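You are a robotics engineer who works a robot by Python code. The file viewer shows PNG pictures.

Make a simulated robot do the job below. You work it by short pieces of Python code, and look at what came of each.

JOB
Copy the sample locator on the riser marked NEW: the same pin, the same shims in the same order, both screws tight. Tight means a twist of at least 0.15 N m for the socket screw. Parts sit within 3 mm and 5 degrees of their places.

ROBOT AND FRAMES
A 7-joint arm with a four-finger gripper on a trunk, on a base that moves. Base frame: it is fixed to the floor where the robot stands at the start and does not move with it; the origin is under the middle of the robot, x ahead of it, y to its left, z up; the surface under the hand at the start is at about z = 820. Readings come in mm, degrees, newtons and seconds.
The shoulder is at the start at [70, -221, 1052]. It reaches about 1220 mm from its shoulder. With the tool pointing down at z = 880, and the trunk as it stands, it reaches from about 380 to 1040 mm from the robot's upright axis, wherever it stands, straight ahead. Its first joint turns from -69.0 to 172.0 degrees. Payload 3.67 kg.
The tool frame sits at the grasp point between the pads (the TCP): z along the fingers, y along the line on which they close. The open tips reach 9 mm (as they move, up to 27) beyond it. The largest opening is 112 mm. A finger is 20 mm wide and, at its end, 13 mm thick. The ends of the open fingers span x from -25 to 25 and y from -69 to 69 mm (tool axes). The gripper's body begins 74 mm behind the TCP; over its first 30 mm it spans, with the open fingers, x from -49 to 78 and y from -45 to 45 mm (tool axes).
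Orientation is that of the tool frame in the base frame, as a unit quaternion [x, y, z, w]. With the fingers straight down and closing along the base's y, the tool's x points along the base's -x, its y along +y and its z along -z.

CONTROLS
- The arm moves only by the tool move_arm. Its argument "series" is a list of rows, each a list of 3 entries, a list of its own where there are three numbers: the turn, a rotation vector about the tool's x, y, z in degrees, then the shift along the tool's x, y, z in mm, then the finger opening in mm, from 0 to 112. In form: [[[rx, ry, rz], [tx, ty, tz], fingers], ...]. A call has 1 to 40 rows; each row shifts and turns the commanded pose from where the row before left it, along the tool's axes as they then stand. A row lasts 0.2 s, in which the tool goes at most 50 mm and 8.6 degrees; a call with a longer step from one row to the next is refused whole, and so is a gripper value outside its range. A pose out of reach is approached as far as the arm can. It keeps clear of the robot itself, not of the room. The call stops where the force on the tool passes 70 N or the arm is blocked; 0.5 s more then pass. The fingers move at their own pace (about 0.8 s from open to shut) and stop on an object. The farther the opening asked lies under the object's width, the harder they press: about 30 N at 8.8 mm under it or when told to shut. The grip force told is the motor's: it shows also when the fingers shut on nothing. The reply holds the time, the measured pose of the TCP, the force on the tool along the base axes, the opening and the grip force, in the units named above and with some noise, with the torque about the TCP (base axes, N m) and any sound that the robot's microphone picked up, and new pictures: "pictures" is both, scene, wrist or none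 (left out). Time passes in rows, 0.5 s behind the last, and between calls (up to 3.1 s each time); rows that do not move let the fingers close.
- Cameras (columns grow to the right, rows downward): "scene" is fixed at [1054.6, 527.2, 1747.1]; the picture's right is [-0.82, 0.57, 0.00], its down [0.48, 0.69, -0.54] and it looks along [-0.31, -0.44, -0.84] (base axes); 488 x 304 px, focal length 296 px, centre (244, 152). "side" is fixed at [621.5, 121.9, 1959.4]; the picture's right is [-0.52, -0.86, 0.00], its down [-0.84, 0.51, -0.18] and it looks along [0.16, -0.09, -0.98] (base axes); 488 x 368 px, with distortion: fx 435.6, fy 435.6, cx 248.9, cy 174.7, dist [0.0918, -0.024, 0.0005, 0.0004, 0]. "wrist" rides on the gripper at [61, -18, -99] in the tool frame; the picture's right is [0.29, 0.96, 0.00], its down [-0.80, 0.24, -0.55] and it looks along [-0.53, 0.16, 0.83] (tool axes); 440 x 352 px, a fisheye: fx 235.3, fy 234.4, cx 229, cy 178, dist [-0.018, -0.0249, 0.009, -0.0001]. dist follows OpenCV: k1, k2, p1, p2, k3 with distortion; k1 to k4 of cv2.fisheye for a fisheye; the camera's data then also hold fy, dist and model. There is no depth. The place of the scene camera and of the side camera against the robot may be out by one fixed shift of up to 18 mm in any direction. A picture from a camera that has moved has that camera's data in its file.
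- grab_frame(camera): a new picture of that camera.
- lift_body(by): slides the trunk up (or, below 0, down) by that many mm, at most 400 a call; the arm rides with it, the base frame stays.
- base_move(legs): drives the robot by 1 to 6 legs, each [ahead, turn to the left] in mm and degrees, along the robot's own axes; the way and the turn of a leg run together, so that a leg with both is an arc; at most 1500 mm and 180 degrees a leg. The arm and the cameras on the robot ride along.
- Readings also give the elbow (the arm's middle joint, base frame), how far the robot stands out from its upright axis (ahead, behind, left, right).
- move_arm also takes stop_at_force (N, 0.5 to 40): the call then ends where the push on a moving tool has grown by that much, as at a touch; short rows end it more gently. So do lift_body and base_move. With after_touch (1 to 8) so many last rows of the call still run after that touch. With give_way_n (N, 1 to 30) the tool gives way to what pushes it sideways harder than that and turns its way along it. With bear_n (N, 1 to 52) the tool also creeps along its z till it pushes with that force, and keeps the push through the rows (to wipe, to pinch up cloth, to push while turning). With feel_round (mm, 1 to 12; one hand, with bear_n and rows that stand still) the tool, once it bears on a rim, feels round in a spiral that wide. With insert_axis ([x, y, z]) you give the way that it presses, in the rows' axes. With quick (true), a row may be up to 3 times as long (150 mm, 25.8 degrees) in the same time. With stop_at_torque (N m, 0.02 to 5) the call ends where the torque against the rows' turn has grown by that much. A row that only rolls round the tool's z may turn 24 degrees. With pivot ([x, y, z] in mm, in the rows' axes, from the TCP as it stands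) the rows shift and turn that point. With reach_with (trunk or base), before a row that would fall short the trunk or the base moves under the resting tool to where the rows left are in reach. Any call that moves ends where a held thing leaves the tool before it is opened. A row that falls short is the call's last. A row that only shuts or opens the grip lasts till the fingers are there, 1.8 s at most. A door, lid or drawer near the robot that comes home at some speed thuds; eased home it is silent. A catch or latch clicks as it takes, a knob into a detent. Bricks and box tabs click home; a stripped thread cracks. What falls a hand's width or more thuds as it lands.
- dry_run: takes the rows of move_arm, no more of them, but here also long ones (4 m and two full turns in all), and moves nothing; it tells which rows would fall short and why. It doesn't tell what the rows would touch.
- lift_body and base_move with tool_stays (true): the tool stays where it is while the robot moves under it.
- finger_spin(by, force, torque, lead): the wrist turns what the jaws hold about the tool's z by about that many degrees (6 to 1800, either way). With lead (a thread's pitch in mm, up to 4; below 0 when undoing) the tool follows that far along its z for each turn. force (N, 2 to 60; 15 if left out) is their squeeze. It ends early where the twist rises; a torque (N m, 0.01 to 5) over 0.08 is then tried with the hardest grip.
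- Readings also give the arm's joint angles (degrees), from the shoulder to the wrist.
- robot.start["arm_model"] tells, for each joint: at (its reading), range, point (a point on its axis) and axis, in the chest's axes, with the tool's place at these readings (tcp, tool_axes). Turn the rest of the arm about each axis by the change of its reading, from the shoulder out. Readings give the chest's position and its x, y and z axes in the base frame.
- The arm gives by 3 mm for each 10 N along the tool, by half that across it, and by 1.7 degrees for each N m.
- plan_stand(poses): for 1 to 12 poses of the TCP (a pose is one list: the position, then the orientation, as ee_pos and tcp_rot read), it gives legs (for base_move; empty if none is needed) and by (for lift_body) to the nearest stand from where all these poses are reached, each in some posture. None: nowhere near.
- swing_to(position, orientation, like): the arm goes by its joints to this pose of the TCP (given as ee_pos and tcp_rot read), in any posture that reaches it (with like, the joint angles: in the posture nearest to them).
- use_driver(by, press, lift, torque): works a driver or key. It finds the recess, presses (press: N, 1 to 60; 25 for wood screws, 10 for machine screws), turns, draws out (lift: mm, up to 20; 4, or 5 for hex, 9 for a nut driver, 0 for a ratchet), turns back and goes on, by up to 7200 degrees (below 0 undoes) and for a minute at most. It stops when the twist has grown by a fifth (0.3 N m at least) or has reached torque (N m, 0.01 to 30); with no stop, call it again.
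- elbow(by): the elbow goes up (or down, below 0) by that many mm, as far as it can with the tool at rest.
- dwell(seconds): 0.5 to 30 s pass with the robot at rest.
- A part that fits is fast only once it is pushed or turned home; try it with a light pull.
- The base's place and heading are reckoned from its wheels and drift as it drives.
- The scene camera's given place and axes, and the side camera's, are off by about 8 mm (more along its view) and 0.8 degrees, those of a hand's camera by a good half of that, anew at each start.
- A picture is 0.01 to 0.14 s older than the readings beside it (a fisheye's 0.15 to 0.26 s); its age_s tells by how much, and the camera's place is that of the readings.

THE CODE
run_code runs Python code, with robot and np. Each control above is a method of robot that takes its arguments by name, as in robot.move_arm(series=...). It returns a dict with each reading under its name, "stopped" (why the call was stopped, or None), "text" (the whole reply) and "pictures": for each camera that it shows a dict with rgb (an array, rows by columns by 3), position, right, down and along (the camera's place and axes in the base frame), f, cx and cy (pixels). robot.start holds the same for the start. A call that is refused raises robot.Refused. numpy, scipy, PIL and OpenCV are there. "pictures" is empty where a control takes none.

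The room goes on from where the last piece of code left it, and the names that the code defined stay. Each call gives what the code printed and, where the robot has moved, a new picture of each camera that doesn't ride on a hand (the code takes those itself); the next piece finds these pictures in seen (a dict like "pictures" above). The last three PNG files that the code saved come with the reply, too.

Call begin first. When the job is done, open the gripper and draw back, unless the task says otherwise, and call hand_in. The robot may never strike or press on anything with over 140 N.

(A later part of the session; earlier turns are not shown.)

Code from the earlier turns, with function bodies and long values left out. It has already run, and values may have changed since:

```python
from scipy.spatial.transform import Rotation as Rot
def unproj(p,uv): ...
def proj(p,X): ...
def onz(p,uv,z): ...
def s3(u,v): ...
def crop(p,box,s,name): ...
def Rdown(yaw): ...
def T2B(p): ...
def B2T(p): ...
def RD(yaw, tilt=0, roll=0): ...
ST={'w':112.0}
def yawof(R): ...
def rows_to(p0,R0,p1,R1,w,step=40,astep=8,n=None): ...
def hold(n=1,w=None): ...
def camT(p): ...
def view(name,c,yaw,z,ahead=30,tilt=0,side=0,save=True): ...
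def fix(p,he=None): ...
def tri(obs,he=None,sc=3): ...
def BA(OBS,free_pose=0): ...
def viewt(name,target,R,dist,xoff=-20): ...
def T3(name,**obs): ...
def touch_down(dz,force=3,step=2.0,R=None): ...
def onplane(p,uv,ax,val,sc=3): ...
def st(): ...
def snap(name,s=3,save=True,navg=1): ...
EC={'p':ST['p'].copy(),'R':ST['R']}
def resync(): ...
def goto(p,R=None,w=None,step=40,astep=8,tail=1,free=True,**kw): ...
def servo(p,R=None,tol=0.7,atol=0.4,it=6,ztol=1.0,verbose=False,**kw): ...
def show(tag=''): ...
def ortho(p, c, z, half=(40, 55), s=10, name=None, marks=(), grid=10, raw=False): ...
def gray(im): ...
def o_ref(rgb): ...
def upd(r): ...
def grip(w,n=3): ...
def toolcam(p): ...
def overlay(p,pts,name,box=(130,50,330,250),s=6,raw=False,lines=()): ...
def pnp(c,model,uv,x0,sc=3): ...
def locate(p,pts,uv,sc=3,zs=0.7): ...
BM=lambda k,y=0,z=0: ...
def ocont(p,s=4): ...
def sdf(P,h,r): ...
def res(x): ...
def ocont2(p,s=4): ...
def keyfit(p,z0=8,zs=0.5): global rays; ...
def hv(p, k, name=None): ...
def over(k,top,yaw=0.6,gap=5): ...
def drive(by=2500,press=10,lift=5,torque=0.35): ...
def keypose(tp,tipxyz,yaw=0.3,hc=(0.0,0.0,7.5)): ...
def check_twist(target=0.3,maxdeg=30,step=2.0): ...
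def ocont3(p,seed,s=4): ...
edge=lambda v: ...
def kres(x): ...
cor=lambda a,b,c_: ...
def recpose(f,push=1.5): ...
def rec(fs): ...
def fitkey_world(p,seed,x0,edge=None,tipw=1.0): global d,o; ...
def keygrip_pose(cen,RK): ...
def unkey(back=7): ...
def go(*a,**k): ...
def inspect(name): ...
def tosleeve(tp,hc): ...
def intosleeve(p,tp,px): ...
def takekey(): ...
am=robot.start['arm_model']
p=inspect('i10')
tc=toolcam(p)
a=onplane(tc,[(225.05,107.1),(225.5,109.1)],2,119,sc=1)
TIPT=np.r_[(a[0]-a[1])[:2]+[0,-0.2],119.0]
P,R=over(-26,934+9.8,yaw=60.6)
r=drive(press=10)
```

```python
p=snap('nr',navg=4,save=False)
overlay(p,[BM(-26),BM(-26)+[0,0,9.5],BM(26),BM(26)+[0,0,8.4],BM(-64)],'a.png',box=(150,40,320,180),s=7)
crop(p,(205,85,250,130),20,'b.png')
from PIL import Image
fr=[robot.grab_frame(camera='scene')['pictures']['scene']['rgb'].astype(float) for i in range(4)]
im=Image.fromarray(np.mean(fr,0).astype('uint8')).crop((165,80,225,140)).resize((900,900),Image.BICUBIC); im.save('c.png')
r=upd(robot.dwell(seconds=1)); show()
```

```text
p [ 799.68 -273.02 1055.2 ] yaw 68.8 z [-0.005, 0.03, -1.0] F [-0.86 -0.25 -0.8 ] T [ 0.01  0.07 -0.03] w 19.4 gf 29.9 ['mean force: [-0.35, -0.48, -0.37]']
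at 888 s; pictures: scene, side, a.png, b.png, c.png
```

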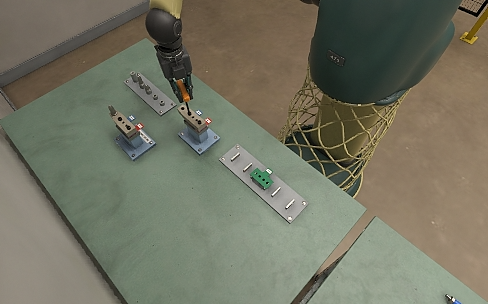

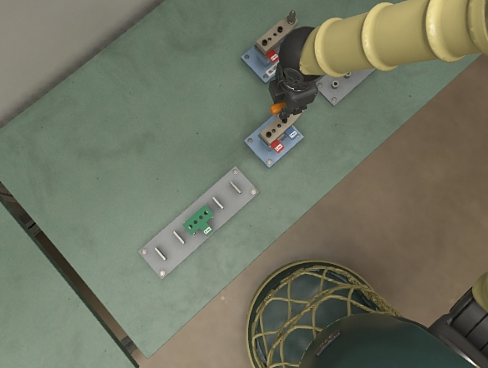

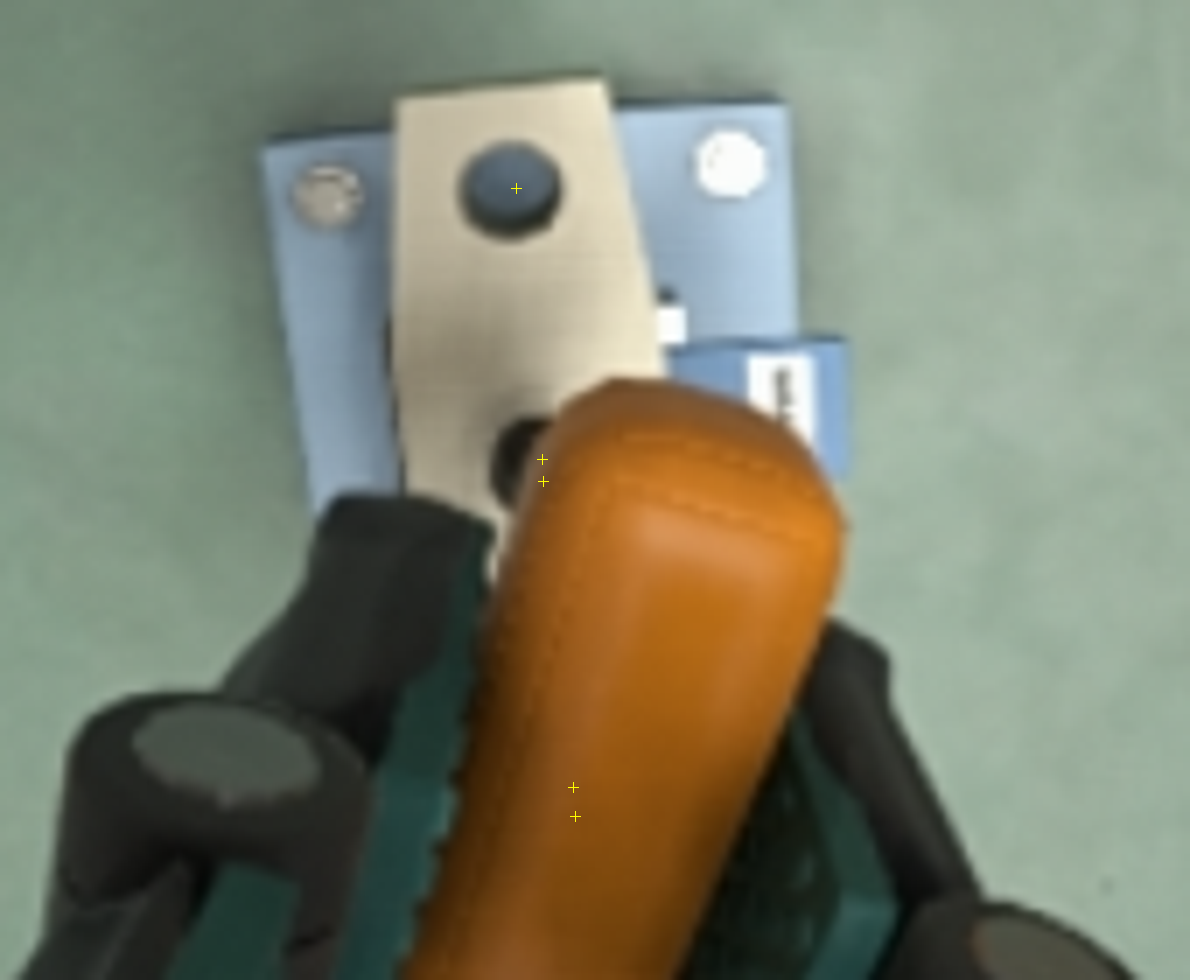

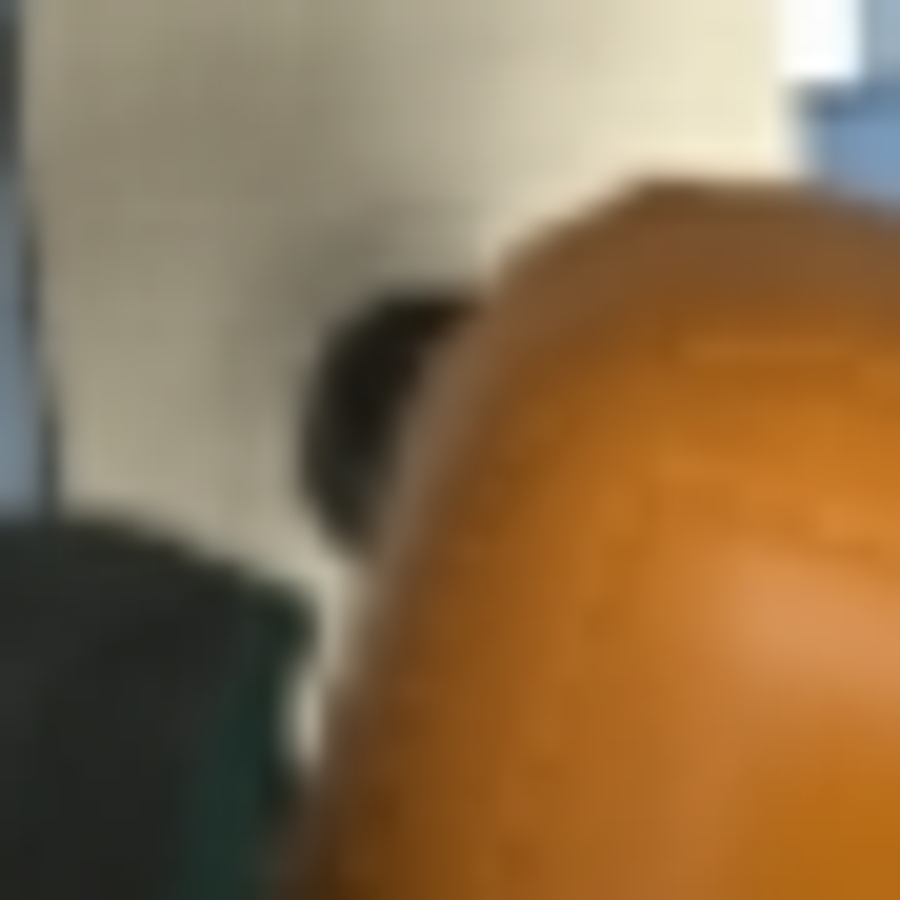

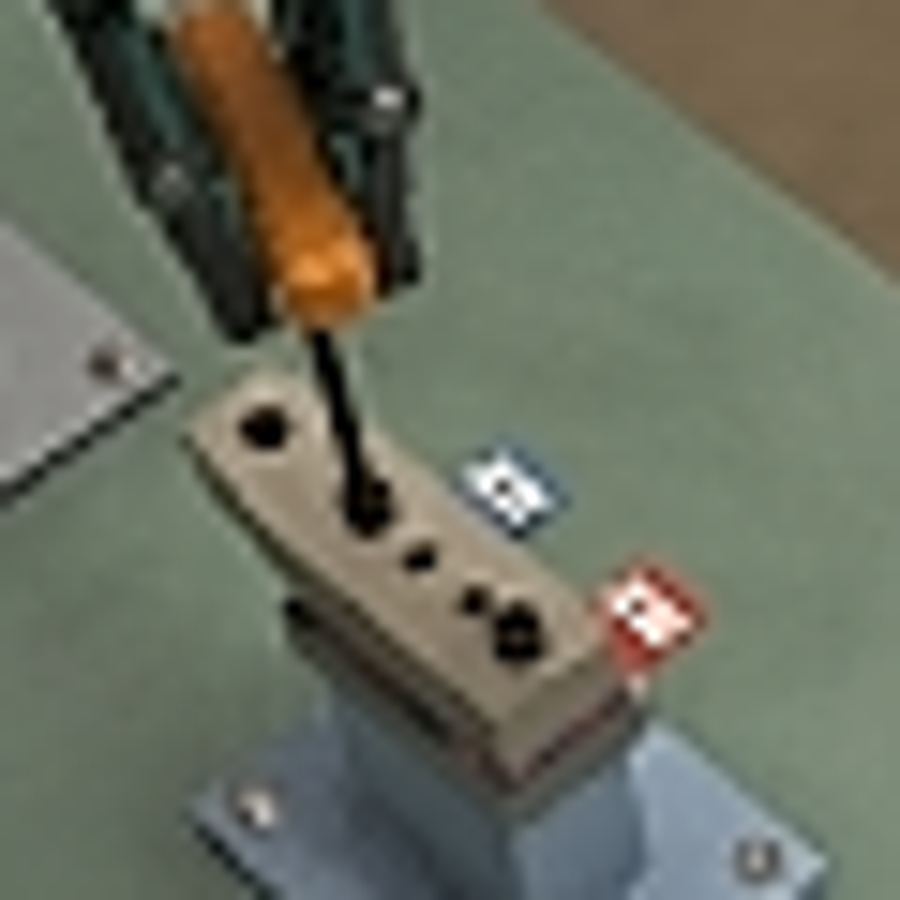

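```python
resync()
P0=EC['p'].copy(); R0=EC['R']
def meanF(n=1.0):
    r=upd(robot.dwell(seconds=n)); return ST['f'].copy(), ST['tq'].copy()
for d in ([2.2,0,0],[-2.2,0,0],[0,2.2,0],[0,-2.2,0],[0,0,0]):
    goto(P0+d,R0,step=1.0,tail=3,free=False); show(str(d))
```

```text
[2.2, 0, 0] p [ 800.95 -273.09 1055.39] yaw 68.9 z [-0.01, 0.031, -0.999] F [-2.45 -0.05  1.1 ] T [-0.11  0.3   0.  ] w 19.4 gf 29.3 ['mean force: [-2.59, -0.81, 0.59]']
[-2.2, 0, 0] p [ 797.88 -273.54 1056.6 ] yaw 68.9 z [0.007, 0.033, -0.999] F [ 1.86  0.16 -1.4 ] T [-0.03 -0.28  0.01] w 19.4 gf 29.7 ['mean force: [2.34, -0.14, -2.03]']
[0, 2.2, 0] p [ 799.52 -271.62 1056.02] yaw 68.9 z [0.0, 0.022, -1.0] F [ 0.42 -3.23 -0.4 ] T [-0.25 -0.03 -0.01] w 19.4 gf 29.8 ['mean force: [1.02, -2.26, -1.59]']
[0, -2.2, 0] p [ 798.92 -274.05 1056.12] yaw 68.8 z [-0.003, 0.042, -0.999] F [ 0.95  3.49 -1.1 ] T [ 0.33  0.01 -0.01] w 19.4 gf 29.5 ['mean force: [-1.03, 2.34, -1.69]']
[0, 0, 0] p [ 799.27 -272.9  1055.8 ] yaw 68.8 z [-0.002, 0.033, -0.999] F [-1.04 -0.11 -0.5 ] T [-0.01  0.08  0.01] w 19.4 gf 29.4 ['mean force: [-0.91, -0.08, 0.29]']
at 896 s; pictures: scene, side
```

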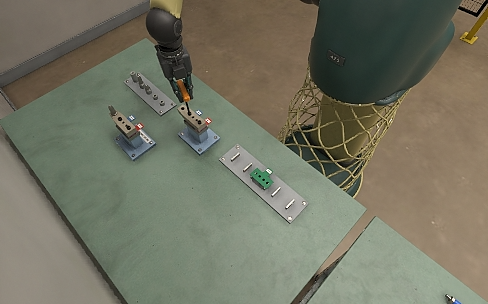

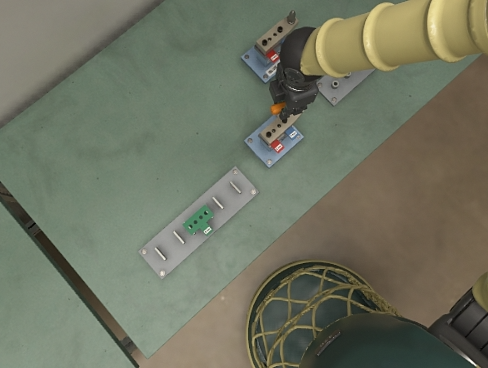

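```python
def handturn(total,chunk=12,step=4,stopT=0.12):
    tot=0
    while tot<total:
        ax=ST['R'].inv().apply([0,0,-1.0])
        n=int(round(chunk/step))
        rows=[[list(ax*step),[0,0,0.0],0] for i in range(n)]+hold(3,0)
        r=upd(robot.move_arm(series=rows,pivot=[float(x) for x in TIPT],stop_at_torque=0.25)); tot+=chunk
        ts=[ST['tq'][2]]; ts.append(robot.dwell(seconds=0.5)['ft_torque'][2])
        print(tot,'yaw %.1f'%yawof(ST['R']),ST['p'].round(1),'Tz',np.round(ts,2),'F',ST['f'],'w',r['width'],r['stopped'],[l for l in r['text'].split('\n') if 'sound' in l or 'heard' in l or 'allow' in l or 'short' in l])
        if r['stopped'] or np.mean(ts)>stopT or np.linalg.norm(ST['f'][:2])>5 or 'short' in r['text']: break
    resync(); return tot
handturn(120)
```

```text
12 yaw 57.0 [ 799.1 -273.1 1055.7] Tz [0.05 0.  ] F [ 0.08 -0.12 -1.8 ] w 19.4 None ["joints allow a turn about the tool's z of: [140.0, -170.0]"]
24 yaw 45.2 [ 799.5 -273.2 1056. ] Tz [-0.01  0.01] F [-0.65 -1.3  -1.5 ] w 19.4 None ["joints allow a turn about the tool's z of: [130.0, -180.0]"]
36 yaw 32.8 [ 799.  -273.1 1056.4] Tz [ 0.03 -0.01] F [ 0.37 -1.29 -0.1 ] w 19.4 None ["joints allow a turn about the tool's z of: [120.0, -190.0]"]
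48 yaw 21.1 [ 798.3 -273.1 1055.9] Tz [0.   0.02] F [ 0.39 -2.31  1.  ] w 19.4 None ["joints allow a turn about the tool's z of: [110.0, -200.0]"]
60 yaw 8.8 [ 798.9 -273.4 1056.2] Tz [ 0.02 -0.01] F [-0.28 -0.97 -1.4 ] w 19.4 None ["joints allow a turn about the tool's z of: [100.0, -220.0]"]
72 yaw -2.9 [ 798.4 -272.6 1055.3] Tz [0.01 0.06] F [ 0.48 -1.82  1.3 ] w 19.4 None ["joints allow a turn about the tool's z of: [80.0, -230.0]"]
84 yaw -14.8 [ 798.6 -271.7 1056.2] Tz [0.02 0.02] F [-0.99 -3.17  1.4 ] w 19.4 None ["joints allow a turn about the tool's z of: [70.0, -240.0]"]
96 yaw -27.3 [ 798.4 -271.3 1055.5] Tz [-0.01  0.03] F [ 0.19 -2.27 -1.6 ] w 19.4 None ["joints allow a turn about the tool's z of: [50.0, -250.0]"]
108 yaw -38.9 [ 798.8 -270.3 1055.6] Tz [0.02 0.  ] F [-0.45 -4.09 -1.5 ] w 19.4 None ["joints allow a turn about the tool's z of: [40.0, -270.0]"]
120 yaw -50.8 [ 799.4 -271.  1055.5] Tz [0.01 0.02] F [ 1.1  -4.48 -1.2 ] w 19.4 None ["joints allow a turn about the tool's z of: [30.0, -280.0]"]
at 914 s; pictures: scene, side
```

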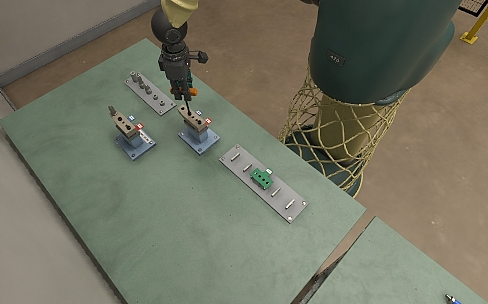

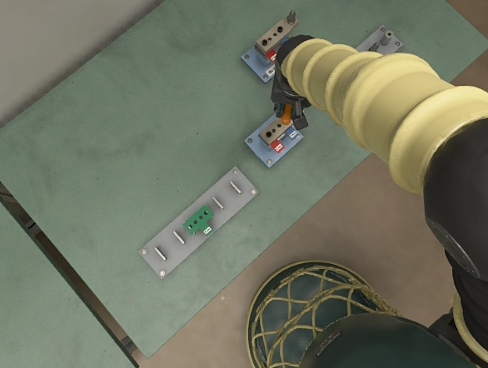

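```python
def nullF(n=3):
    for i in range(n):
        r=upd(robot.dwell(seconds=1.0)); f=ST['f'].copy()
        mf=[l for l in r['text'].split('\n') if 'mean force' in l]
        # side force at the tip, from the torque (less noisy)
        tq=ST['tq']; 
        print('F',f,'T',tq,mf)
        if np.linalg.norm(f[:2])<0.8: break
        goto(EC['p']+np.r_[0.7*f[:2],0],EC['R'],step=1.0,tail=3,free=False)
    show('nulled')
nullF()
NEU=[(np.array([799.0,-272.9,1055.8]),R0),(ST['p'].copy(),ST['R'])]
print('screw in tool',ST['R'].inv().apply(np.r_[(BM(-26)+[0.3,0.2,0])[:2],ST['p'][2]-119]-ST['p']))
```

```text
F [ 0.24 -4.21 -0.8 ] T [-0.46  0.    0.03] ['mean force: [0.43, -4.37, -1.41]']
F [-1.17  0.83  0.3 ] T [0.12 0.15 0.02] ['mean force: [-1.37, 0.85, 0.63]']
F [ 0.32 -0.47 -1.3 ] T [-0.01  0.    0.01] ['mean force: [0.09, 0.23, -1.63]']
nulled p [ 798.23 -273.43 1056.12] yaw -51.2 z [0.023, -0.01, -1.0] F [ 0.32 -0.47 -1.3 ] T [-0.01  0.    0.01] w 19.4 gf 29.8 ['mean force: [0.09, 0.23, -1.63]']
screw in tool [  2.96  -0.69 118.96]
at 919 s; pictures: scene, side
```

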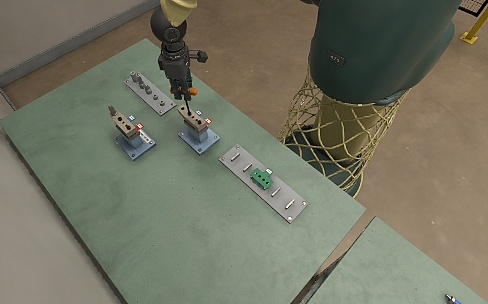

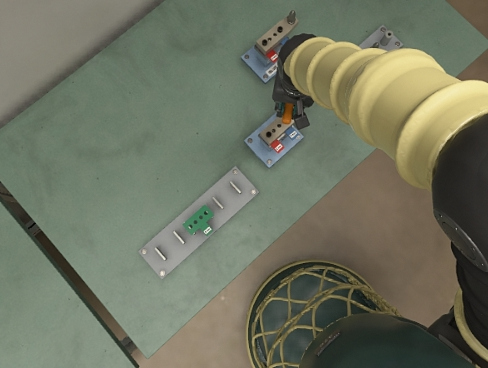

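```python
TIPT=np.array([3.1,-0.7,119.0])
SC=np.r_[(BM(-26)+[0.3,0.2,0])[:2],0]
def keyR(yaw):
    # orientation with the shaft (handle centre -> tip) vertical
    d=TIPT-np.array([0,0,7.5]); d/=np.linalg.norm(d)
    ax=np.cross(d,[0,0,1.0]); 
    return RD(yaw)*Rot.from_rotvec(ax)
def keyP(R,ztip): return SC+[0,0,ztip]-R.apply(TIPT)
print(keyR(68.8).apply([0,0,1]),keyP(keyR(68.8),936.8),keyR(-51.2).apply([0,0,1]),keyP(keyR(-51.2),936.8))
ok=unkey(back=2); print(ok); assert ok
y0=yawof(ST['R']); print(y0)
R=keyR(y0+120); P=keyP(R,947.5)
go(P,R,step=3,astep=8,tail=2); servo(P,R,tol=0.5); show()
r=goto(keyP(R,936.0),R,step=1.0,stop_at_force=3,free=False,tail=2); show()
```

```text
[ 0.    0.03 -1.  ] [ 798.52 -273.01 1055.84] [ 0.02 -0.02 -1.  ] [ 798.39 -272.67 1055.84]
back p [ 798.64 -273.36 1056.88] yaw -49.3 z [0.023, -0.008, -1.0] F [0.96 0.23 0.5 ] T [-0.04 -0.09 -0.01] w 19.4 gf 30.0 ['mean force: [0.93, -0.51, -0.65]']
  lift 0.1 [ 1.21 -0.63 -0.8 ] [-0.11 -0.1   0.03] 19.4
  lift 2.8 [ 0.3  -0.56  0.3 ] [0.   0.01 0.02] 19.4
  lift 3.5 [0.62 0.6  0.4 ] [0.02 0.03 0.03] 19.4
  lift 4.3 [-0.37 -0.34 -0.9 ] [-0.   -0.01  0.  ] 19.4
  lift 6.8 [ 0.21  0.06 -0.1 ] [-0.01 -0.01  0.  ] 19.4
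  lift 6.8 [-0.75  0.34 -0.6 ] [0.   0.01 0.01] 19.4
  lift 10.0 [-0.54 -0.71 -1.5 ] [-0.04  0.02 -0.01] 19.4
  lift 11.2 [ 0.12  0.08 -0.6 ] [ 0.01 -0.05  0.02] 19.4
True
-49.36061733214381
 p [ 797.62 -273.22 1065.94] yaw 70.6 z [0.007, 0.027, -1.0] F [ 0.74  0.17 -0.7 ] T [0.03 0.   0.04] w 19.4 gf 29.6 ['mean force: [-0.27, 0.19, -0.98]']
STOPPED stopped in row 11: the force on the tool changed by as much as was asked; the commanded pose now lies on the row's line, as far along as the tool got []
 p [ 797.83 -272.74 1058.71] yaw 70.6 z [0.003, 0.033, -0.999] F [ 1.07  0.82 -0.4 ] T [ 0.12  0.07 -0.02] w 19.4 gf 29.9 ["stopped in row 11: the force on the tool changed by as much as was asked; the commanded pose now lies on the row's line, as far along as the tool got"]
at 936 s; pictures: scene, side
```

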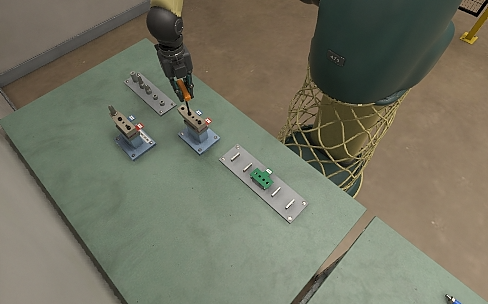

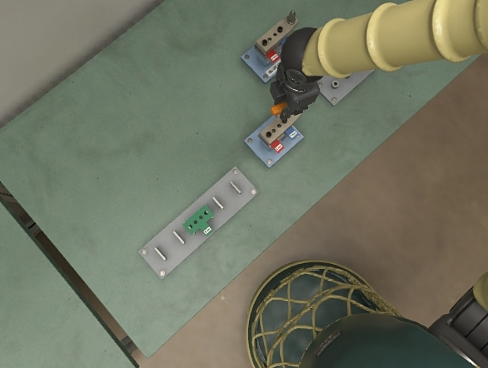

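```python
ax=ST['R'].inv().apply([0,0,-1.0])
def rot_rows(degs): 
    ax=ST['R'].inv().apply([0,0,-1.0]); return [[list(ax*d),[0,0,0.0],0] for d in degs]
r=upd(robot.move_arm(series=hold(4,0)+rot_rows([-1.5,-1.5,0,1.5,1.5,1.5,1.5,0,-1.5,-1.5])+hold(3,0),pivot=[float(x) for x in TIPT],bear_n=5)); resync(); show()
```

```text
p [ 797.51 -273.16 1055.93] yaw 70.7 z [0.008, 0.026, -1.0] F [-0.97  0.79  2.9 ] T [ 0.08  0.11 -0.02] w 19.4 gf 29.0 ['mean force: [-0.33, 0.17, 4.54]']
at 939 s; pictures: scene, side
```

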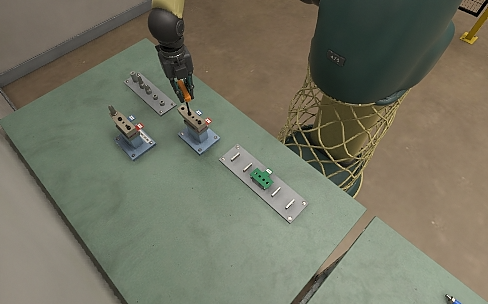

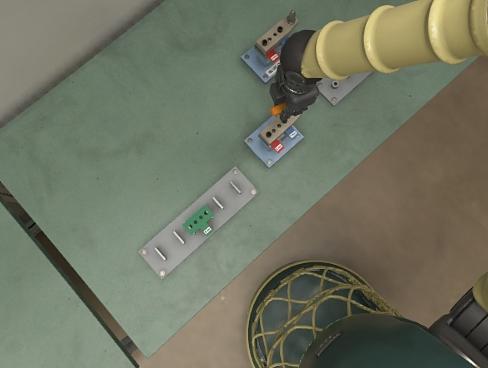

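```python
handturn(120); show()
```

```text
12 yaw 58.6 [ 798.7 -272.  1054.9] Tz [0.01 0.01] F [0.5  1.03 3.1 ] w 19.4 None ["joints allow a turn about the tool's z of: [150.0, -170.0]"]
24 yaw 46.5 [ 798.5 -271.8 1054.6] Tz [0.02 0.03] F [0.95 1.86 4.  ] w 19.4 None ["joints allow a turn about the tool's z of: [130.0, -180.0]"]
36 yaw 34.7 [ 797.7 -271.8 1054.7] Tz [-0.01 -0.01] F [ 0.96 -1.4   4.3 ] w 19.4 None ["joints allow a turn about the tool's z of: [120.0, -190.0]"]
48 yaw 22.8 [ 799.5 -271.5 1054.6] Tz [-0.02 -0.02] F [ 0.12 -0.43  4.2 ] w 19.4 None ["joints allow a turn about the tool's z of: [110.0, -200.0]"]
60 yaw 10.5 [ 798.7 -271.5 1054.5] Tz [-0.01  0.02] F [-0.41 -0.03  4.2 ] w 19.4 None ["joints allow a turn about the tool's z of: [100.0, -220.0]"]
72 yaw -1.1 [ 799.1 -272.  1054.2] Tz [-0.01 -0.01] F [ 0.9  -1.18  3.2 ] w 19.4 None ["joints allow a turn about the tool's z of: [80.0, -230.0]"]
84 yaw -13.4 [ 799.1 -271.4 1054. ] Tz [0.02 0.02] F [ 0.36 -0.78  3.1 ] w 19.4 None ["joints allow a turn about the tool's z of: [70.0, -240.0]"]
96 yaw -25.5 [ 799.  -271.4 1054.8] Tz [0.02 0.  ] F [-0.39 -0.44  3.8 ] w 19.4 None ["joints allow a turn about the tool's z of: [50.0, -250.0]"]
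108 yaw -37.2 [ 799.3 -272.2 1055.1] Tz [-0.03  0.01] F [ 1.06 -1.42  4.3 ] w 19.4 None ["joints allow a turn about the tool's z of: [40.0, -260.0]"]
120 yaw -49.5 [ 798.6 -272.3 1054.6] Tz [0.03 0.04] F [ 0.83 -0.46  3.  ] w 19.4 None ["joints allow a turn about the tool's z of: [30.0, -280.0]"]
 p [ 798.63 -272.31 1054.56] yaw -49.5 z [0.017, -0.023, -1.0] F [ 0.83 -0.46  3.  ] T [-0.06 -0.12  0.03] w 19.4 gf 29.8 ['mean force: [1.28, -0.59, 4.51]']
at 958 s; pictures: scene, side
```

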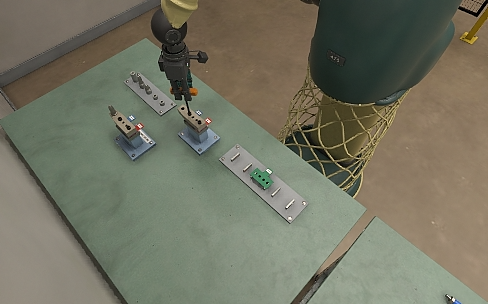

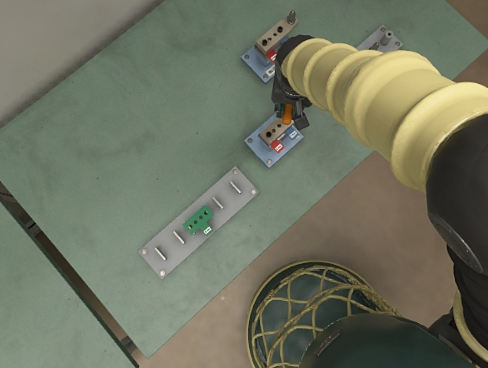

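```python
def reenter(back=2,ret=120):
    zb=ST['p'][2]
    ok=unkey(back=back); assert ok
    y0=yawof(ST['R'])
    R=keyR(y0+ret); P=keyP(R,zb-119+11.5)
    go(P,R,step=3,astep=8,tail=2); servo(P,R,tol=0.5); show('above')
    goto(keyP(R,zb-119+1),R,step=1.0,stop_at_force=3,free=False,tail=2); show('down')
    r=upd(robot.move_arm(series=hold(4,0)+rot_rows([-1.5,-1.5,0,1.5,1.5,1.5,1.5,0,-1.5,-1.5])+hold(3,0),pivot=[float(x) for x in TIPT],bear_n=5)); resync(); show('in')
    return ST['p'][2]<zb+1.6
ok=reenter(); print(ok)
if ok: handturn(120); show()
```

```text
back p [ 799.25 -272.29 1054.62] yaw -47.7 z [0.015, -0.02, -1.0] F [ 0.19 -0.64  3.6 ] T [-0.05 -0.1   0.  ] w 19.4 gf 29.8 ['mean force: [1.27, 0.02, 4.61]']
  lift -0.0 [ 0.58  0.91 -1.4 ] [ 0.04 -0.09 -0.01] 19.4
  lift 1.8 [ 0.81 -0.56 -0.1 ] [-0.08 -0.13 -0.03] 19.4
  lift 3.0 [ 1.47 -1.39 -1.1 ] [-0.07 -0.18  0.03] 19.4
  lift 4.9 [ 0.65 -0.32 -0.3 ] [0.01 0.03 0.  ] 19.4
  lift 6.3 [-0.05 -0.8  -0.5 ] [-0.03  0.02 -0.01] 19.4
  lift 7.3 [ 1.23  0.08 -1.3 ] [ 0.02 -0.01  0.02] 19.4
  lift 7.8 [ 0.17  0.38 -0.8 ] [-0.02  0.02  0.01] 19.4
  lift 11.5 [-0.19  0.64 -0.6 ] [-0.02  0.01  0.02] 19.4
above p [ 799.06 -272.87 1066.27] yaw 72.1 z [0.004, 0.03, -1.0] F [-0.52  0.5  -0.1 ] T [-0.   -0.01 -0.03] w 19.4 gf 29.7 ['mean force: [-0.21, -0.1, -0.85]']
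STOPPED stopped in row 10: the force on the tool changed by as much as was asked; the commanded pose now lies on the row's line, as far along as the tool got []
down p [ 798.9  -273.09 1058.6 ] yaw 72.1 z [0.003, 0.032, -0.999] F [-0.11  1.04 -1.1 ] T [ 0.12  0.05 -0.02] w 19.4 gf 29.5 ["stopped in row 10: the force on the tool changed by as much as was asked; the commanded pose now lies on the row's line, as far along as the tool got"]
in p [ 798.13 -272.21 1055.03] yaw 72.3 z [0.003, 0.031, -1.0] F [-0.93  2.11  6.6 ] T [ 0.14  0.05 -0.03] w 19.4 gf 29.3 ['mean force: [-0.82, 1.03, 4.45]']
True
12 yaw 60.3 [ 798.4 -272.2 1055.5] Tz [0.05 0.03] F [-0.73  0.44  5.9 ] w 19.4 None ["joints allow a turn about the tool's z of: [150.0, -160.0]"]
24 yaw 48.5 [ 798.2 -271.8 1054.9] Tz [0.03 0.04] F [0.48 0.42 3.7 ] w 19.4 None ["joints allow a turn about the tool's z of: [140.0, -180.0]"]
36 yaw 36.4 [ 798.6 -273.1 1054.8] Tz [0.03 0.07] F [-0.97  0.79  3.6 ] w 19.4 None ["joints allow a turn about the tool's z of: [120.0, -190.0]"]
48 yaw 24.5 [ 798.5 -271.8 1054.9] Tz [0.02 0.08] F [-0.21 -0.57  4.2 ] w 19.4 None ["joints allow a turn about the tool's z of: [110.0, -200.0]"]
60 yaw 12.5 [ 799.7 -271.9 1054.8] Tz [0.16 0.12] F [-2.2  -0.91  4.4 ] w 19.4 None ["joints allow a turn about the tool's z of: [100.0, -210.0]"]
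 p [ 799.74 -271.91 1054.8 ] yaw 12.5 z [0.021, 0.008, -1.0] F [-2.2  -0.91  4.4 ] T [-0.08  0.06  0.16] w 19.4 gf 29.6 ['mean force: [-0.25, -0.96, 3.47]']
at 987 s; pictures: scene, side
```

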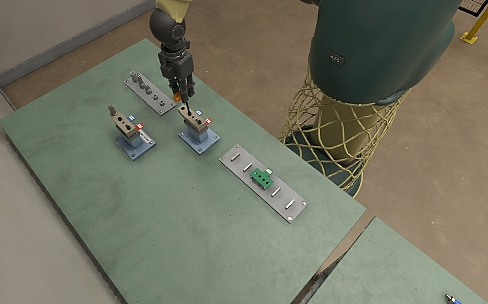

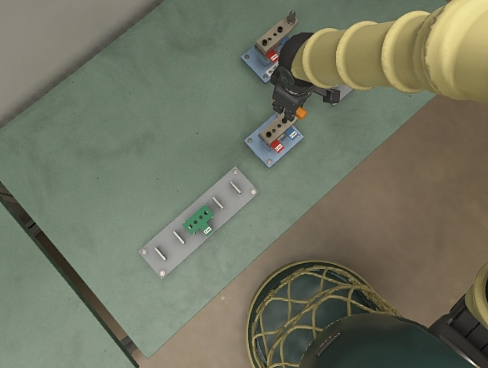

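```python
def tighten(target=0.35,maxdeg=60,step=3.0):
    tot=0
    while tot<maxdeg:
        r=upd(robot.move_arm(series=rot_rows([step])+hold(2,0),pivot=[float(x) for x in TIPT])); tot+=step
        ts=[ST['tq'][2]]
        for i in range(2): ts.append(robot.dwell(seconds=0.5)['ft_torque'][2])
        print('%.0f'%tot,'yaw %.1f'%yawof(ST['R']),'z %.1f'%ST['p'][2],'Tz',np.round(ts,2),'F',ST['f'],'w',r['width'],[l for l in r['text'].split('\n') if 'sound' in l or 'heard' in l])
        if np.mean(ts)>=target or r['stopped'] or r['width']>21.5: break
    return tot
tighten()
```

```text
3 yaw 9.8 z 1054.4 Tz [0.16 0.09 0.06] F [-1.56 -0.73  4.1 ] w 19.4 []
6 yaw 6.7 z 1054.0 Tz [0.18 0.12 0.05] F [-1.14 -0.09  2.9 ] w 19.4 []
9 yaw 3.7 z 1054.3 Tz [0.14 0.07 0.08] F [-1.66 -0.71  4.  ] w 19.4 []
12 yaw 0.7 z 1054.7 Tz [0.1  0.07 0.06] F [0.56 0.81 2.8 ] w 19.4 []
15 yaw -2.2 z 1054.3 Tz [0.19 0.15 0.08] F [0.13 0.69 3.8 ] w 19.4 []
18 yaw -5.3 z 1054.6 Tz [0.14 0.14 0.11] F [-0.15  0.84  5.1 ] w 19.4 []
21 yaw -8.2 z 1054.0 Tz [0.17 0.14 0.14] F [-2.54 -0.55  4.  ] w 19.4 []
24 yaw -11.3 z 1054.3 Tz [0.22 0.15 0.14] F [-1.34  1.57  3.7 ] w 19.4 []
27 yaw -14.1 z 1054.6 Tz [0.21 0.18 0.16] F [-0.11  1.04  2.2 ] w 19.4 []
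30 yaw -17.0 z 1054.4 Tz [0.24 0.19 0.14] F [1.3 2.1 3.2] w 19.4 []
33 yaw -20.1 z 1054.2 Tz [0.24 0.16 0.13] F [-0.01  1.02  1.6 ] w 19.4 []
36 yaw -23.0 z 1053.8 Tz [0.26 0.21 0.24] F [-1.61 -1.02  6.9 ] w 19.4 []
39 yaw -26.2 z 1054.3 Tz [0.28 0.26 0.22] F [-1.69 -1.42  4.6 ] w 19.4 []
42 yaw -28.9 z 1054.4 Tz [0.22 0.23 0.24] F [-2.2  -1.42  3.5 ] w 19.4 []
45 yaw -32.2 z 1054.2 Tz [0.26 0.26 0.19] F [-2.36 -0.68  5.4 ] w 19.4 []
48 yaw -35.3 z 1054.0 Tz [0.23 0.24 0.19] F [-2.13 -2.15  3.5 ] w 19.4 []
51 yaw -38.1 z 1054.0 Tz [0.26 0.29 0.28] F [-1.68 -0.3   5.6 ] w 19.4 []
54 yaw -41.1 z 1054.1 Tz [0.36 0.26 0.27] F [-1.94 -1.17  4.1 ] w 19.4 []
57 yaw -44.1 z 1054.3 Tz [0.31 0.32 0.26] F [-1.34  0.45  4.5 ] w 19.4 []
60 yaw -47.0 z 1053.9 Tz [0.33 0.23 0.27] F [-1.95 -0.66  4.  ] w 19.4 []
at 1022 s; pictures: scene, side
```

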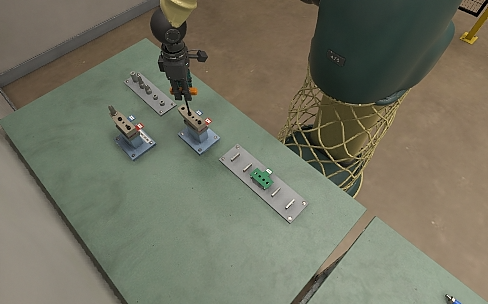

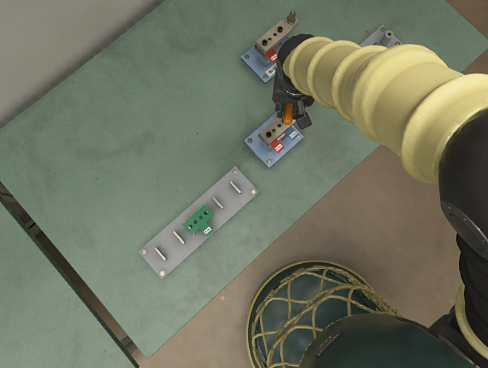

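```python
tighten(target=0.36,maxdeg=18); r=upd(robot.dwell(seconds=2)); show(); print([l for l in r['text'].split('\n') if 'allow' in l])
```

```text
3 yaw -50.1 z 1054.4 Tz [0.37 0.3  0.29] F [-2.06 -0.13  4.7 ] w 19.9 []
6 yaw -53.1 z 1054.3 Tz [0.34 0.29 0.33] F [-2.26 -1.21  4.5 ] w 19.9 []
9 yaw -55.9 z 1054.7 Tz [0.33 0.32 0.3 ] F [-2.35 -2.82  4.2 ] w 19.9 []
12 yaw -58.9 z 1054.4 Tz [0.38 0.32 0.32] F [-2.35 -0.07  1.5 ] w 19.9 []
15 yaw -61.9 z 1054.2 Tz [0.38 0.34 0.27] F [-2.24  0.01  3.9 ] w 19.9 []
18 yaw -64.8 z 1054.4 Tz [0.31 0.34 0.31] F [-1.94 -1.17  2.9 ] w 19.9 []
 p [ 798.78 -273.53 1054.36] yaw -65.0 z [0.014, -0.02, -1.0] F [-2.53 -1.06  4.2 ] T [0.02 0.11 0.31] w 19.9 gf 30.0 ['mean force: [-1.92, -1.84, 3.62]']
[]
at 1034 s; pictures: scene, side
```

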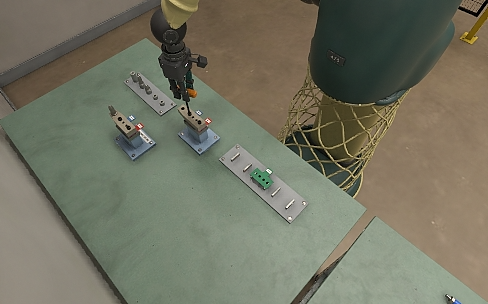

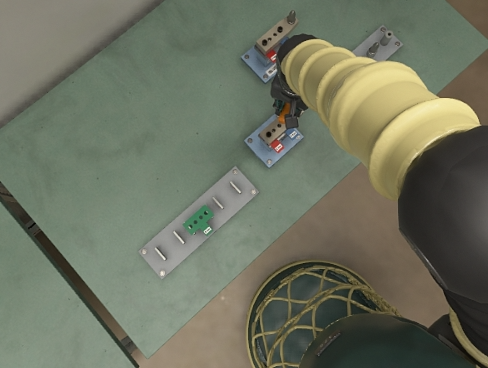

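```python
def relax():
    for i in range(8):
        r=upd(robot.move_arm(series=rot_rows([-1.0])+hold(2,0),pivot=[float(x) for x in TIPT]))
        ts=[ST['tq'][2],robot.dwell(seconds=0.5)['ft_torque'][2]]
        print('back',i+1,'yaw %.1f'%yawof(ST['R']),np.round(ts,2),ST['f'],r['width'])
        if np.mean(ts)<0.03: break
    resync()
relax(); nullF(2)
ok=unkey(back=0.6); print(ok)
```

```text
back 1 yaw -64.5 [0.08 0.07] [-1.82 -1.59  3.8 ] 19.9
back 2 yaw -63.9 [0.04 0.02] [-2.44 -1.07  2.7 ] 19.5
back 3 yaw -62.9 [-0.01  0.02] [-1.81  0.13  5.4 ] 19.5
F [-1.09 -0.92  3.5 ] T [-0.12  0.1   0.02] ['mean force: [-1.05, -1.0, 3.74]']
F [-1.02 -0.01  3.3 ] T [-0.01  0.08  0.03] ['mean force: [-1.24, -0.55, 3.49]']
nulled p [ 798.81 -273.38 1054.69] yaw -62.9 z [0.019, -0.019, -1.0] F [-0.12 -0.08  4.  ] T [ 0.04 -0.06  0.04] w 19.5 gf 29.6 ['mean force: [1.13, 0.51, 3.84]']
back p [ 798.3  -273.17 1055.13] yaw -62.3 z [0.02, -0.02, -1.0] F [ 0.64 -0.93  3.3 ] T [-0.02 -0.05 -0.01] w 19.5 gf 29.1 ['mean force: [0.31, -0.67, 3.34]']
  lift -0.4 [ 2.21 -0.71  1.  ] [-0.01 -0.2   0.  ] 19.5
  lift 0.1 [ 1.7  -0.72 -1.4 ] [-0.05 -0.28 -0.02] 19.5
  lift 1.7 [ 1.82 -0.03 -1.1 ] [-0.03 -0.16  0.02] 19.5
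  lift 3.6 [ 1.21 -0.63 -0.7 ] [-0.   -0.08 -0.01] 19.5
  lift 5.6 [-0.43 -0.12 -0.6 ] [0.   0.   0.01] 19.5
  lift 7.3 [-0.42 -0.63 -0.3 ] [ 0.03 -0.01 -0.01] 19.5
  lift 7.7 [0.83 0.66 0.  ] [ 0.01 -0.01  0.01] 19.5
  lift 10.1 [-0.61  0.01 -0.4 ] [ 0.01 -0.01  0.  ] 19.5
True
at 1047 s; pictures: scene, side
```

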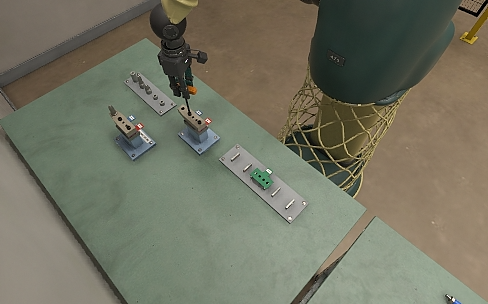

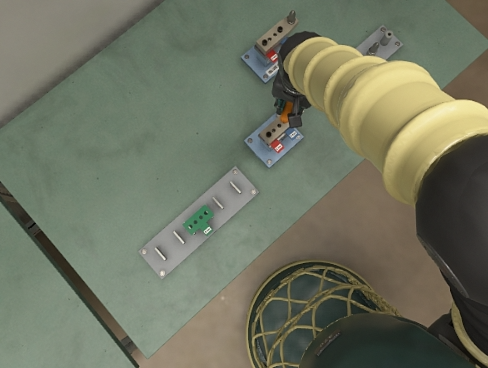

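```python
go(np.r_[EC['p'][:2],1075],EC['R'],step=3,stop_at_force=4,tail=2,free=False); assert np.linalg.norm(ST['f'])<3
SC=np.r_[(BM(26)+[0.3,0.2,0])[:2],0]
R=keyR(70); P=keyP(R,955)
go(P,R,step=8,astep=8,tail=2); P=keyP(R,946.5); go(P,R,step=3,stop_at_force=3); servo(P,R,tol=0.5); show('above')
p=snap('rr',navg=4,save=False); crop(p,(205,85,250,130),20,'b.png')
goto(keyP(R,936),R,step=1.0,stop_at_force=3,free=False,tail=2); show('down')
r=upd(robot.move_arm(series=hold(6,0),bear_n=5)); show('bear')
for i in range(8):
    if ST['p'][2]<1055.8: break
    r=upd(robot.move_arm(series=rot_rows([2]*4)+hold(2,0),pivot=[float(x) for x in TIPT],bear_n=5)); show('in')
    if ST['tq'][2]>0.15: break
resync()
```

```text
above p [ 797.44 -220.6  1065.49] yaw 69.9 z [-0.0, 0.023, -1.0] F [ 0.33  0.14 -0.9 ] T [ 0.02  0.01 -0.01] w 19.5 gf 30.4 ['mean force: [0.03, 0.16, -0.97]']
STOPPED stopped in row 9: the force on the tool changed by as much as was asked; the commanded pose now lies on the row's line, as far along as the tool got []
down p [ 797.57 -220.84 1058.44] yaw 70.0 z [0.005, 0.028, -1.0] F [ 0.12 -0.43 -0.8 ] T [ 0.03 -0.02  0.  ] w 19.5 gf 29.9 ["stopped in row 9: the force on the tool changed by as much as was asked; the commanded pose now lies on the row's line, as far along as the tool got"]
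bear p [ 798.06 -221.23 1054.37] yaw 69.9 z [0.008, 0.029, -1.0] F [-0.1   0.02  3.  ] T [ 0.02 -0.06  0.03] w 19.5 gf 29.9 ['mean force: [0.53, 0.34, 1.23]']
at 1062 s; pictures: scene, side, b.png
```

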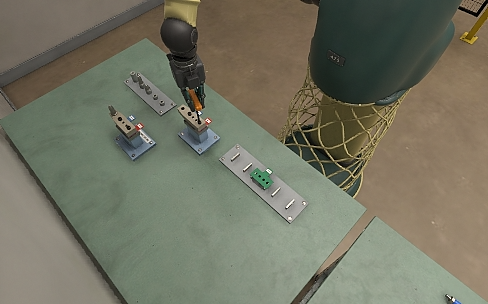

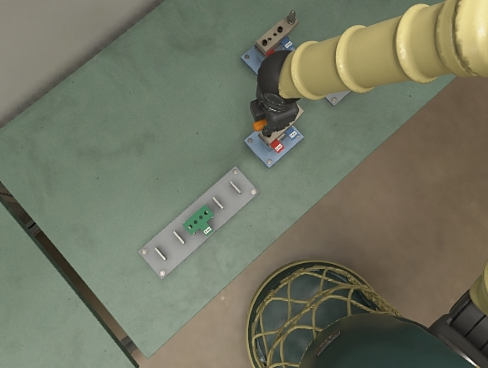

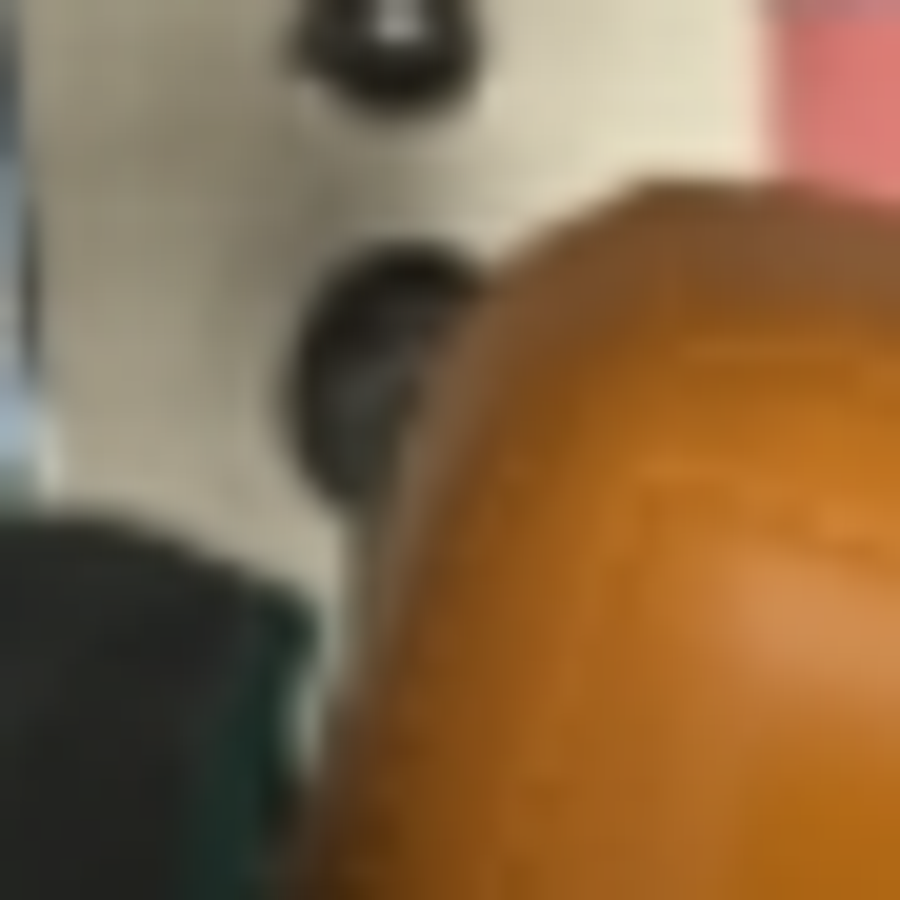

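```python
tighten(target=0.3,maxdeg=24,step=2.0)
```

```text
2 yaw 68.1 z 1053.9 Tz [ 0.    0.02 -0.02] F [1.1  1.02 1.7 ] w 19.5 []
4 yaw 66.3 z 1053.8 Tz [-0.02  0.02  0.03] F [-0.46  0.29  0.5 ] w 19.5 []
6 yaw 64.4 z 1055.1 Tz [ 0.   -0.03 -0.01] F [-0.33 -0.14  0.8 ] w 19.5 []
8 yaw 62.4 z 1054.6 Tz [0.01 0.02 0.04] F [-0.06  1.33  1.9 ] w 19.5 []
10 yaw 60.4 z 1054.5 Tz [-0.04  0.   -0.01] F [0.07 0.9  0.3 ] w 19.5 []
12 yaw 58.4 z 1054.3 Tz [-0.03  0.04  0.  ] F [0.15 0.79 1.4 ] w 19.5 []
14 yaw 56.4 z 1054.6 Tz [0.05 0.02 0.04] F [0.83 0.66 1.1 ] w 19.5 []
16 yaw 54.7 z 1055.2 Tz [0.21 0.21 0.18] F [1.35 0.16 0.4 ] w 19.5 []
18 yaw 52.7 z 1054.0 Tz [0.34 0.37 0.32] F [ 1.22 -0.02  4.2 ] w 19.5 []
at 1077 s; pictures: scene, side
```

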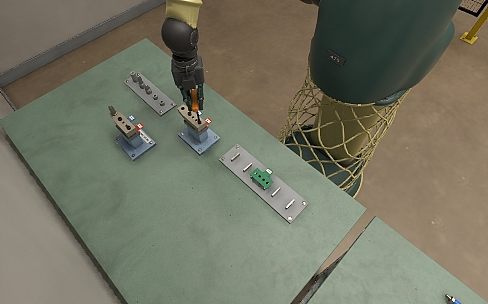

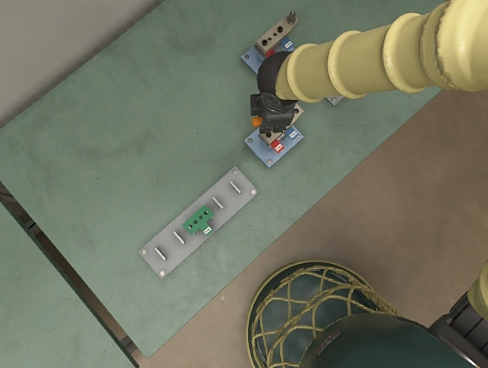

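```python
relax(); nullF(2)
ok=unkey(back=3); print(ok); assert ok
go(np.r_[EC['p'][:2],1075],EC['R'],step=3,stop_at_force=4,tail=2,free=False); assert np.linalg.norm(ST['f'])<3
SC=np.r_[(BM(-26)+[0.3,0.2,0])[:2],0]
R=keyR(63); P=keyP(R,955)
go(P,R,step=8,astep=8,tail=2); P=keyP(R,946.5); go(P,R,step=3,stop_at_force=3); servo(P,R,tol=0.5); show('above')
goto(keyP(R,936),R,step=1.0,stop_at_force=3,free=False,tail=2); show('down')
r=upd(robot.move_arm(series=hold(6,0),bear_n=5)); show('bear')
for i in range(8):
    if ST['p'][2]<1055.8: break
    r=upd(robot.move_arm(series=rot_rows([2]*4)+hold(2,0),pivot=[float(x) for x in TIPT],bear_n=5)); show('in')
    if ST['tq'][2]>0.15: break
resync()
if ST['p'][2]<1055.8: tighten(target=0.35,maxdeg=30,step=2.0)
```

```text
back 1 yaw 53.3 [0.1  0.06] [ 0.71 -0.03  3.6 ] 19.5
back 2 yaw 53.9 [0.03 0.04] [1.04 0.11 1.4 ] 19.5
back 3 yaw 55.1 [-0.01  0.  ] [ 2.08 -1.4   1.2 ] 19.5
F [ 0.14 -1.45  1.  ] T [-0.11 -0.09  0.01] ['mean force: [0.88, -0.61, 0.8]']
F [-0.61  1.64  0.4 ] T [ 0.16 -0.06  0.  ] ['mean force: [0.22, 1.19, 0.92]']
nulled p [ 797.29 -220.27 1054.6 ] yaw 55.2 z [0.017, 0.03, -0.999] F [ 1.07  0.31 -0.4 ] T [ 0.03 -0.11  0.  ] w 19.5 gf 29.6 ['mean force: [1.08, 0.0, 0.51]']
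back p [ 797.75 -219.44 1054.42] yaw 58.2 z [0.011, 0.026, -1.0] F [0.78 0.36 0.4 ] T [-0.03 -0.11  0.03] w 19.5 gf 30.2 ['mean force: [1.16, -0.53, 0.63]']
  lift 0.5 [ 0.12  1.2  -0.9 ] [ 0.02 -0.07  0.03] 19.5
  lift 2.1 [ 0.58  0.91 -0.9 ] [ 0.02 -0.06  0.04] 19.5
  lift 3.4 [ 1.62 -0.6  -1.  ] [-0.05 -0.11  0.  ] 19.5
  lift 5.5 [-0.07 -0.39 -1.  ] [ 0.03 -0.03  0.  ] 19.5
  lift 7.1 [ 0.52 -0.5  -1.4 ] [-0.02  0.01 -0.03] 19.5
  lift 8.3 [ 0.38 -0.17 -1.8 ] [ 0.01 -0.03  0.02] 19.5
  lift 11.0 [-0.04  0.31 -1.5 ] [ 0.    0.   -0.01] 19.5
  lift 10.7 [-0.03  0.41 -0.6 ] [-0.01  0.01  0.01] 19.5
True
above p [ 798.96 -273.09 1065.42] yaw 63.0 z [0.009, 0.033, -0.999] F [ 0.94  0.13 -0.1 ] T [ 0.02 -0.02  0.  ] w 19.5 gf 29.7 ['mean force: [0.01, 0.13, -0.61]']
down p [ 797.89 -272.56 1054.31] yaw 63.0 z [0.007, 0.032, -0.999] F [-0.54  0.91 -0.3 ] T [0.09 0.05 0.01] w 19.5 gf 29.4 ['mean force: [-0.52, 1.19, -0.04]']
bear p [ 799.29 -273.43 1054.71] yaw 63.0 z [0.009, 0.031, -0.999] F [-0.54  0.91  3.2 ] T [ 0.14  0.14 -0.03] w 19.5 gf 29.5 ['mean force: [-0.83, 1.2, 3.6]']
2 yaw 60.9 z 1054.0 Tz [-0.02  0.    0.  ] F [-0.55  1.42  3.5 ] w 19.5 []
4 yaw 58.9 z 1054.2 Tz [0.02 0.   0.  ] F [0.36 1.97 3.  ] w 19.5 []
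6 yaw 56.9 z 1053.7 Tz [-0.01  0.02  0.01] F [-0.2   1.66  3.2 ] w 19.5 []
8 yaw 55.1 z 1053.8 Tz [0.11 0.12 0.12] F [0.15 0.79 4.7 ] w 19.5 []
10 yaw 53.5 z 1053.8 Tz [0.42 0.35 0.3 ] F [-0.01  1.02  3.  ] w 19.5 []
at 1111 s; pictures: scene, side
```

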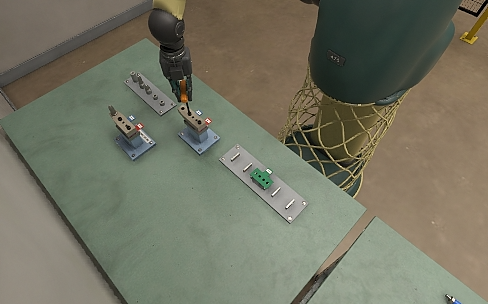

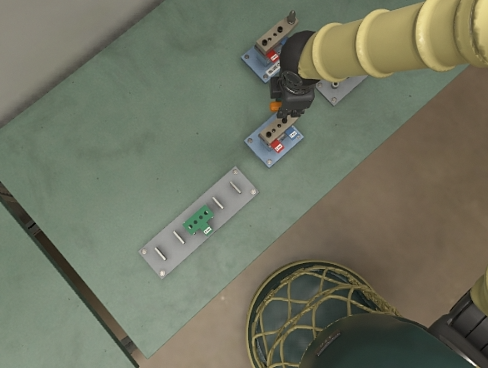

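```python
relax(); nullF(2)
ok=unkey(back=3); print(ok); assert ok
p=inspect('i11'); show()
```

```text
back 1 yaw 53.9 [0.05 0.06] [-0.57  0.21  5.  ] 19.5
back 2 yaw 54.8 [-0.02  0.  ] [-0.97  0.79  3.3 ] 19.5
F [-0.02 -0.1   3.3 ] T [0.08 0.03 0.02] ['mean force: [-0.43, 0.57, 3.4]']
nulled p [ 799.04 -272.37 1053.67] yaw 54.8 z [0.012, 0.025, -1.0] F [-0.02 -0.1   3.3 ] T [0.08 0.03 0.02] w 19.5 gf 30.0 ['mean force: [-0.43, 0.57, 3.4]']
back p [ 797.27 -272.1  1053.81] yaw 57.6 z [0.017, 0.026, -1.0] F [-0.29  1.17  3.4 ] T [ 0.13  0.05 -0.02] w 19.5 gf 29.9 ['mean force: [-0.1, 0.55, 3.71]']
  lift 0.0 [-0.17  1.25  1.5 ] [ 0.13 -0.    0.03] 19.5
  lift 0.3 [ 0.06  1.41 -0.8 ] [0.14 0.01 0.01] 19.5
  lift 2.9 [-0.16  1.86 -1.8 ] [0.13 0.05 0.02] 19.5
  lift 5.4 [-0.49  0.09 -0.6 ] [ 0.07  0.03 -0.01] 19.5
  lift 5.4 [-1.13 -0.6  -0.6 ] [ 0.01 -0.    0.02] 19.5
  lift 7.4 [ 0.23  0.16 -1.3 ] [ 0.02  0.01 -0.04] 19.5
  lift 9.9 [-0.16  0.23 -0.2 ] [-0.01 -0.01  0.02] 19.5
  lift 10.5 [-0.18  0.13 -0.5 ] [-0.01  0.    0.02] 19.5
True
 p [ 706.15 -134.94  984.92] yaw 0.5 z [-0.001, 0.002, -1.0] F [ 0.09  0.49 -0.4 ] T [ 0.01  0.01 -0.01] w 19.5 gf 30.4 ['mean force: [0.09, 0.06, -0.59]']
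at 1130 s; pictures: scene, side, a.png, b.png
```

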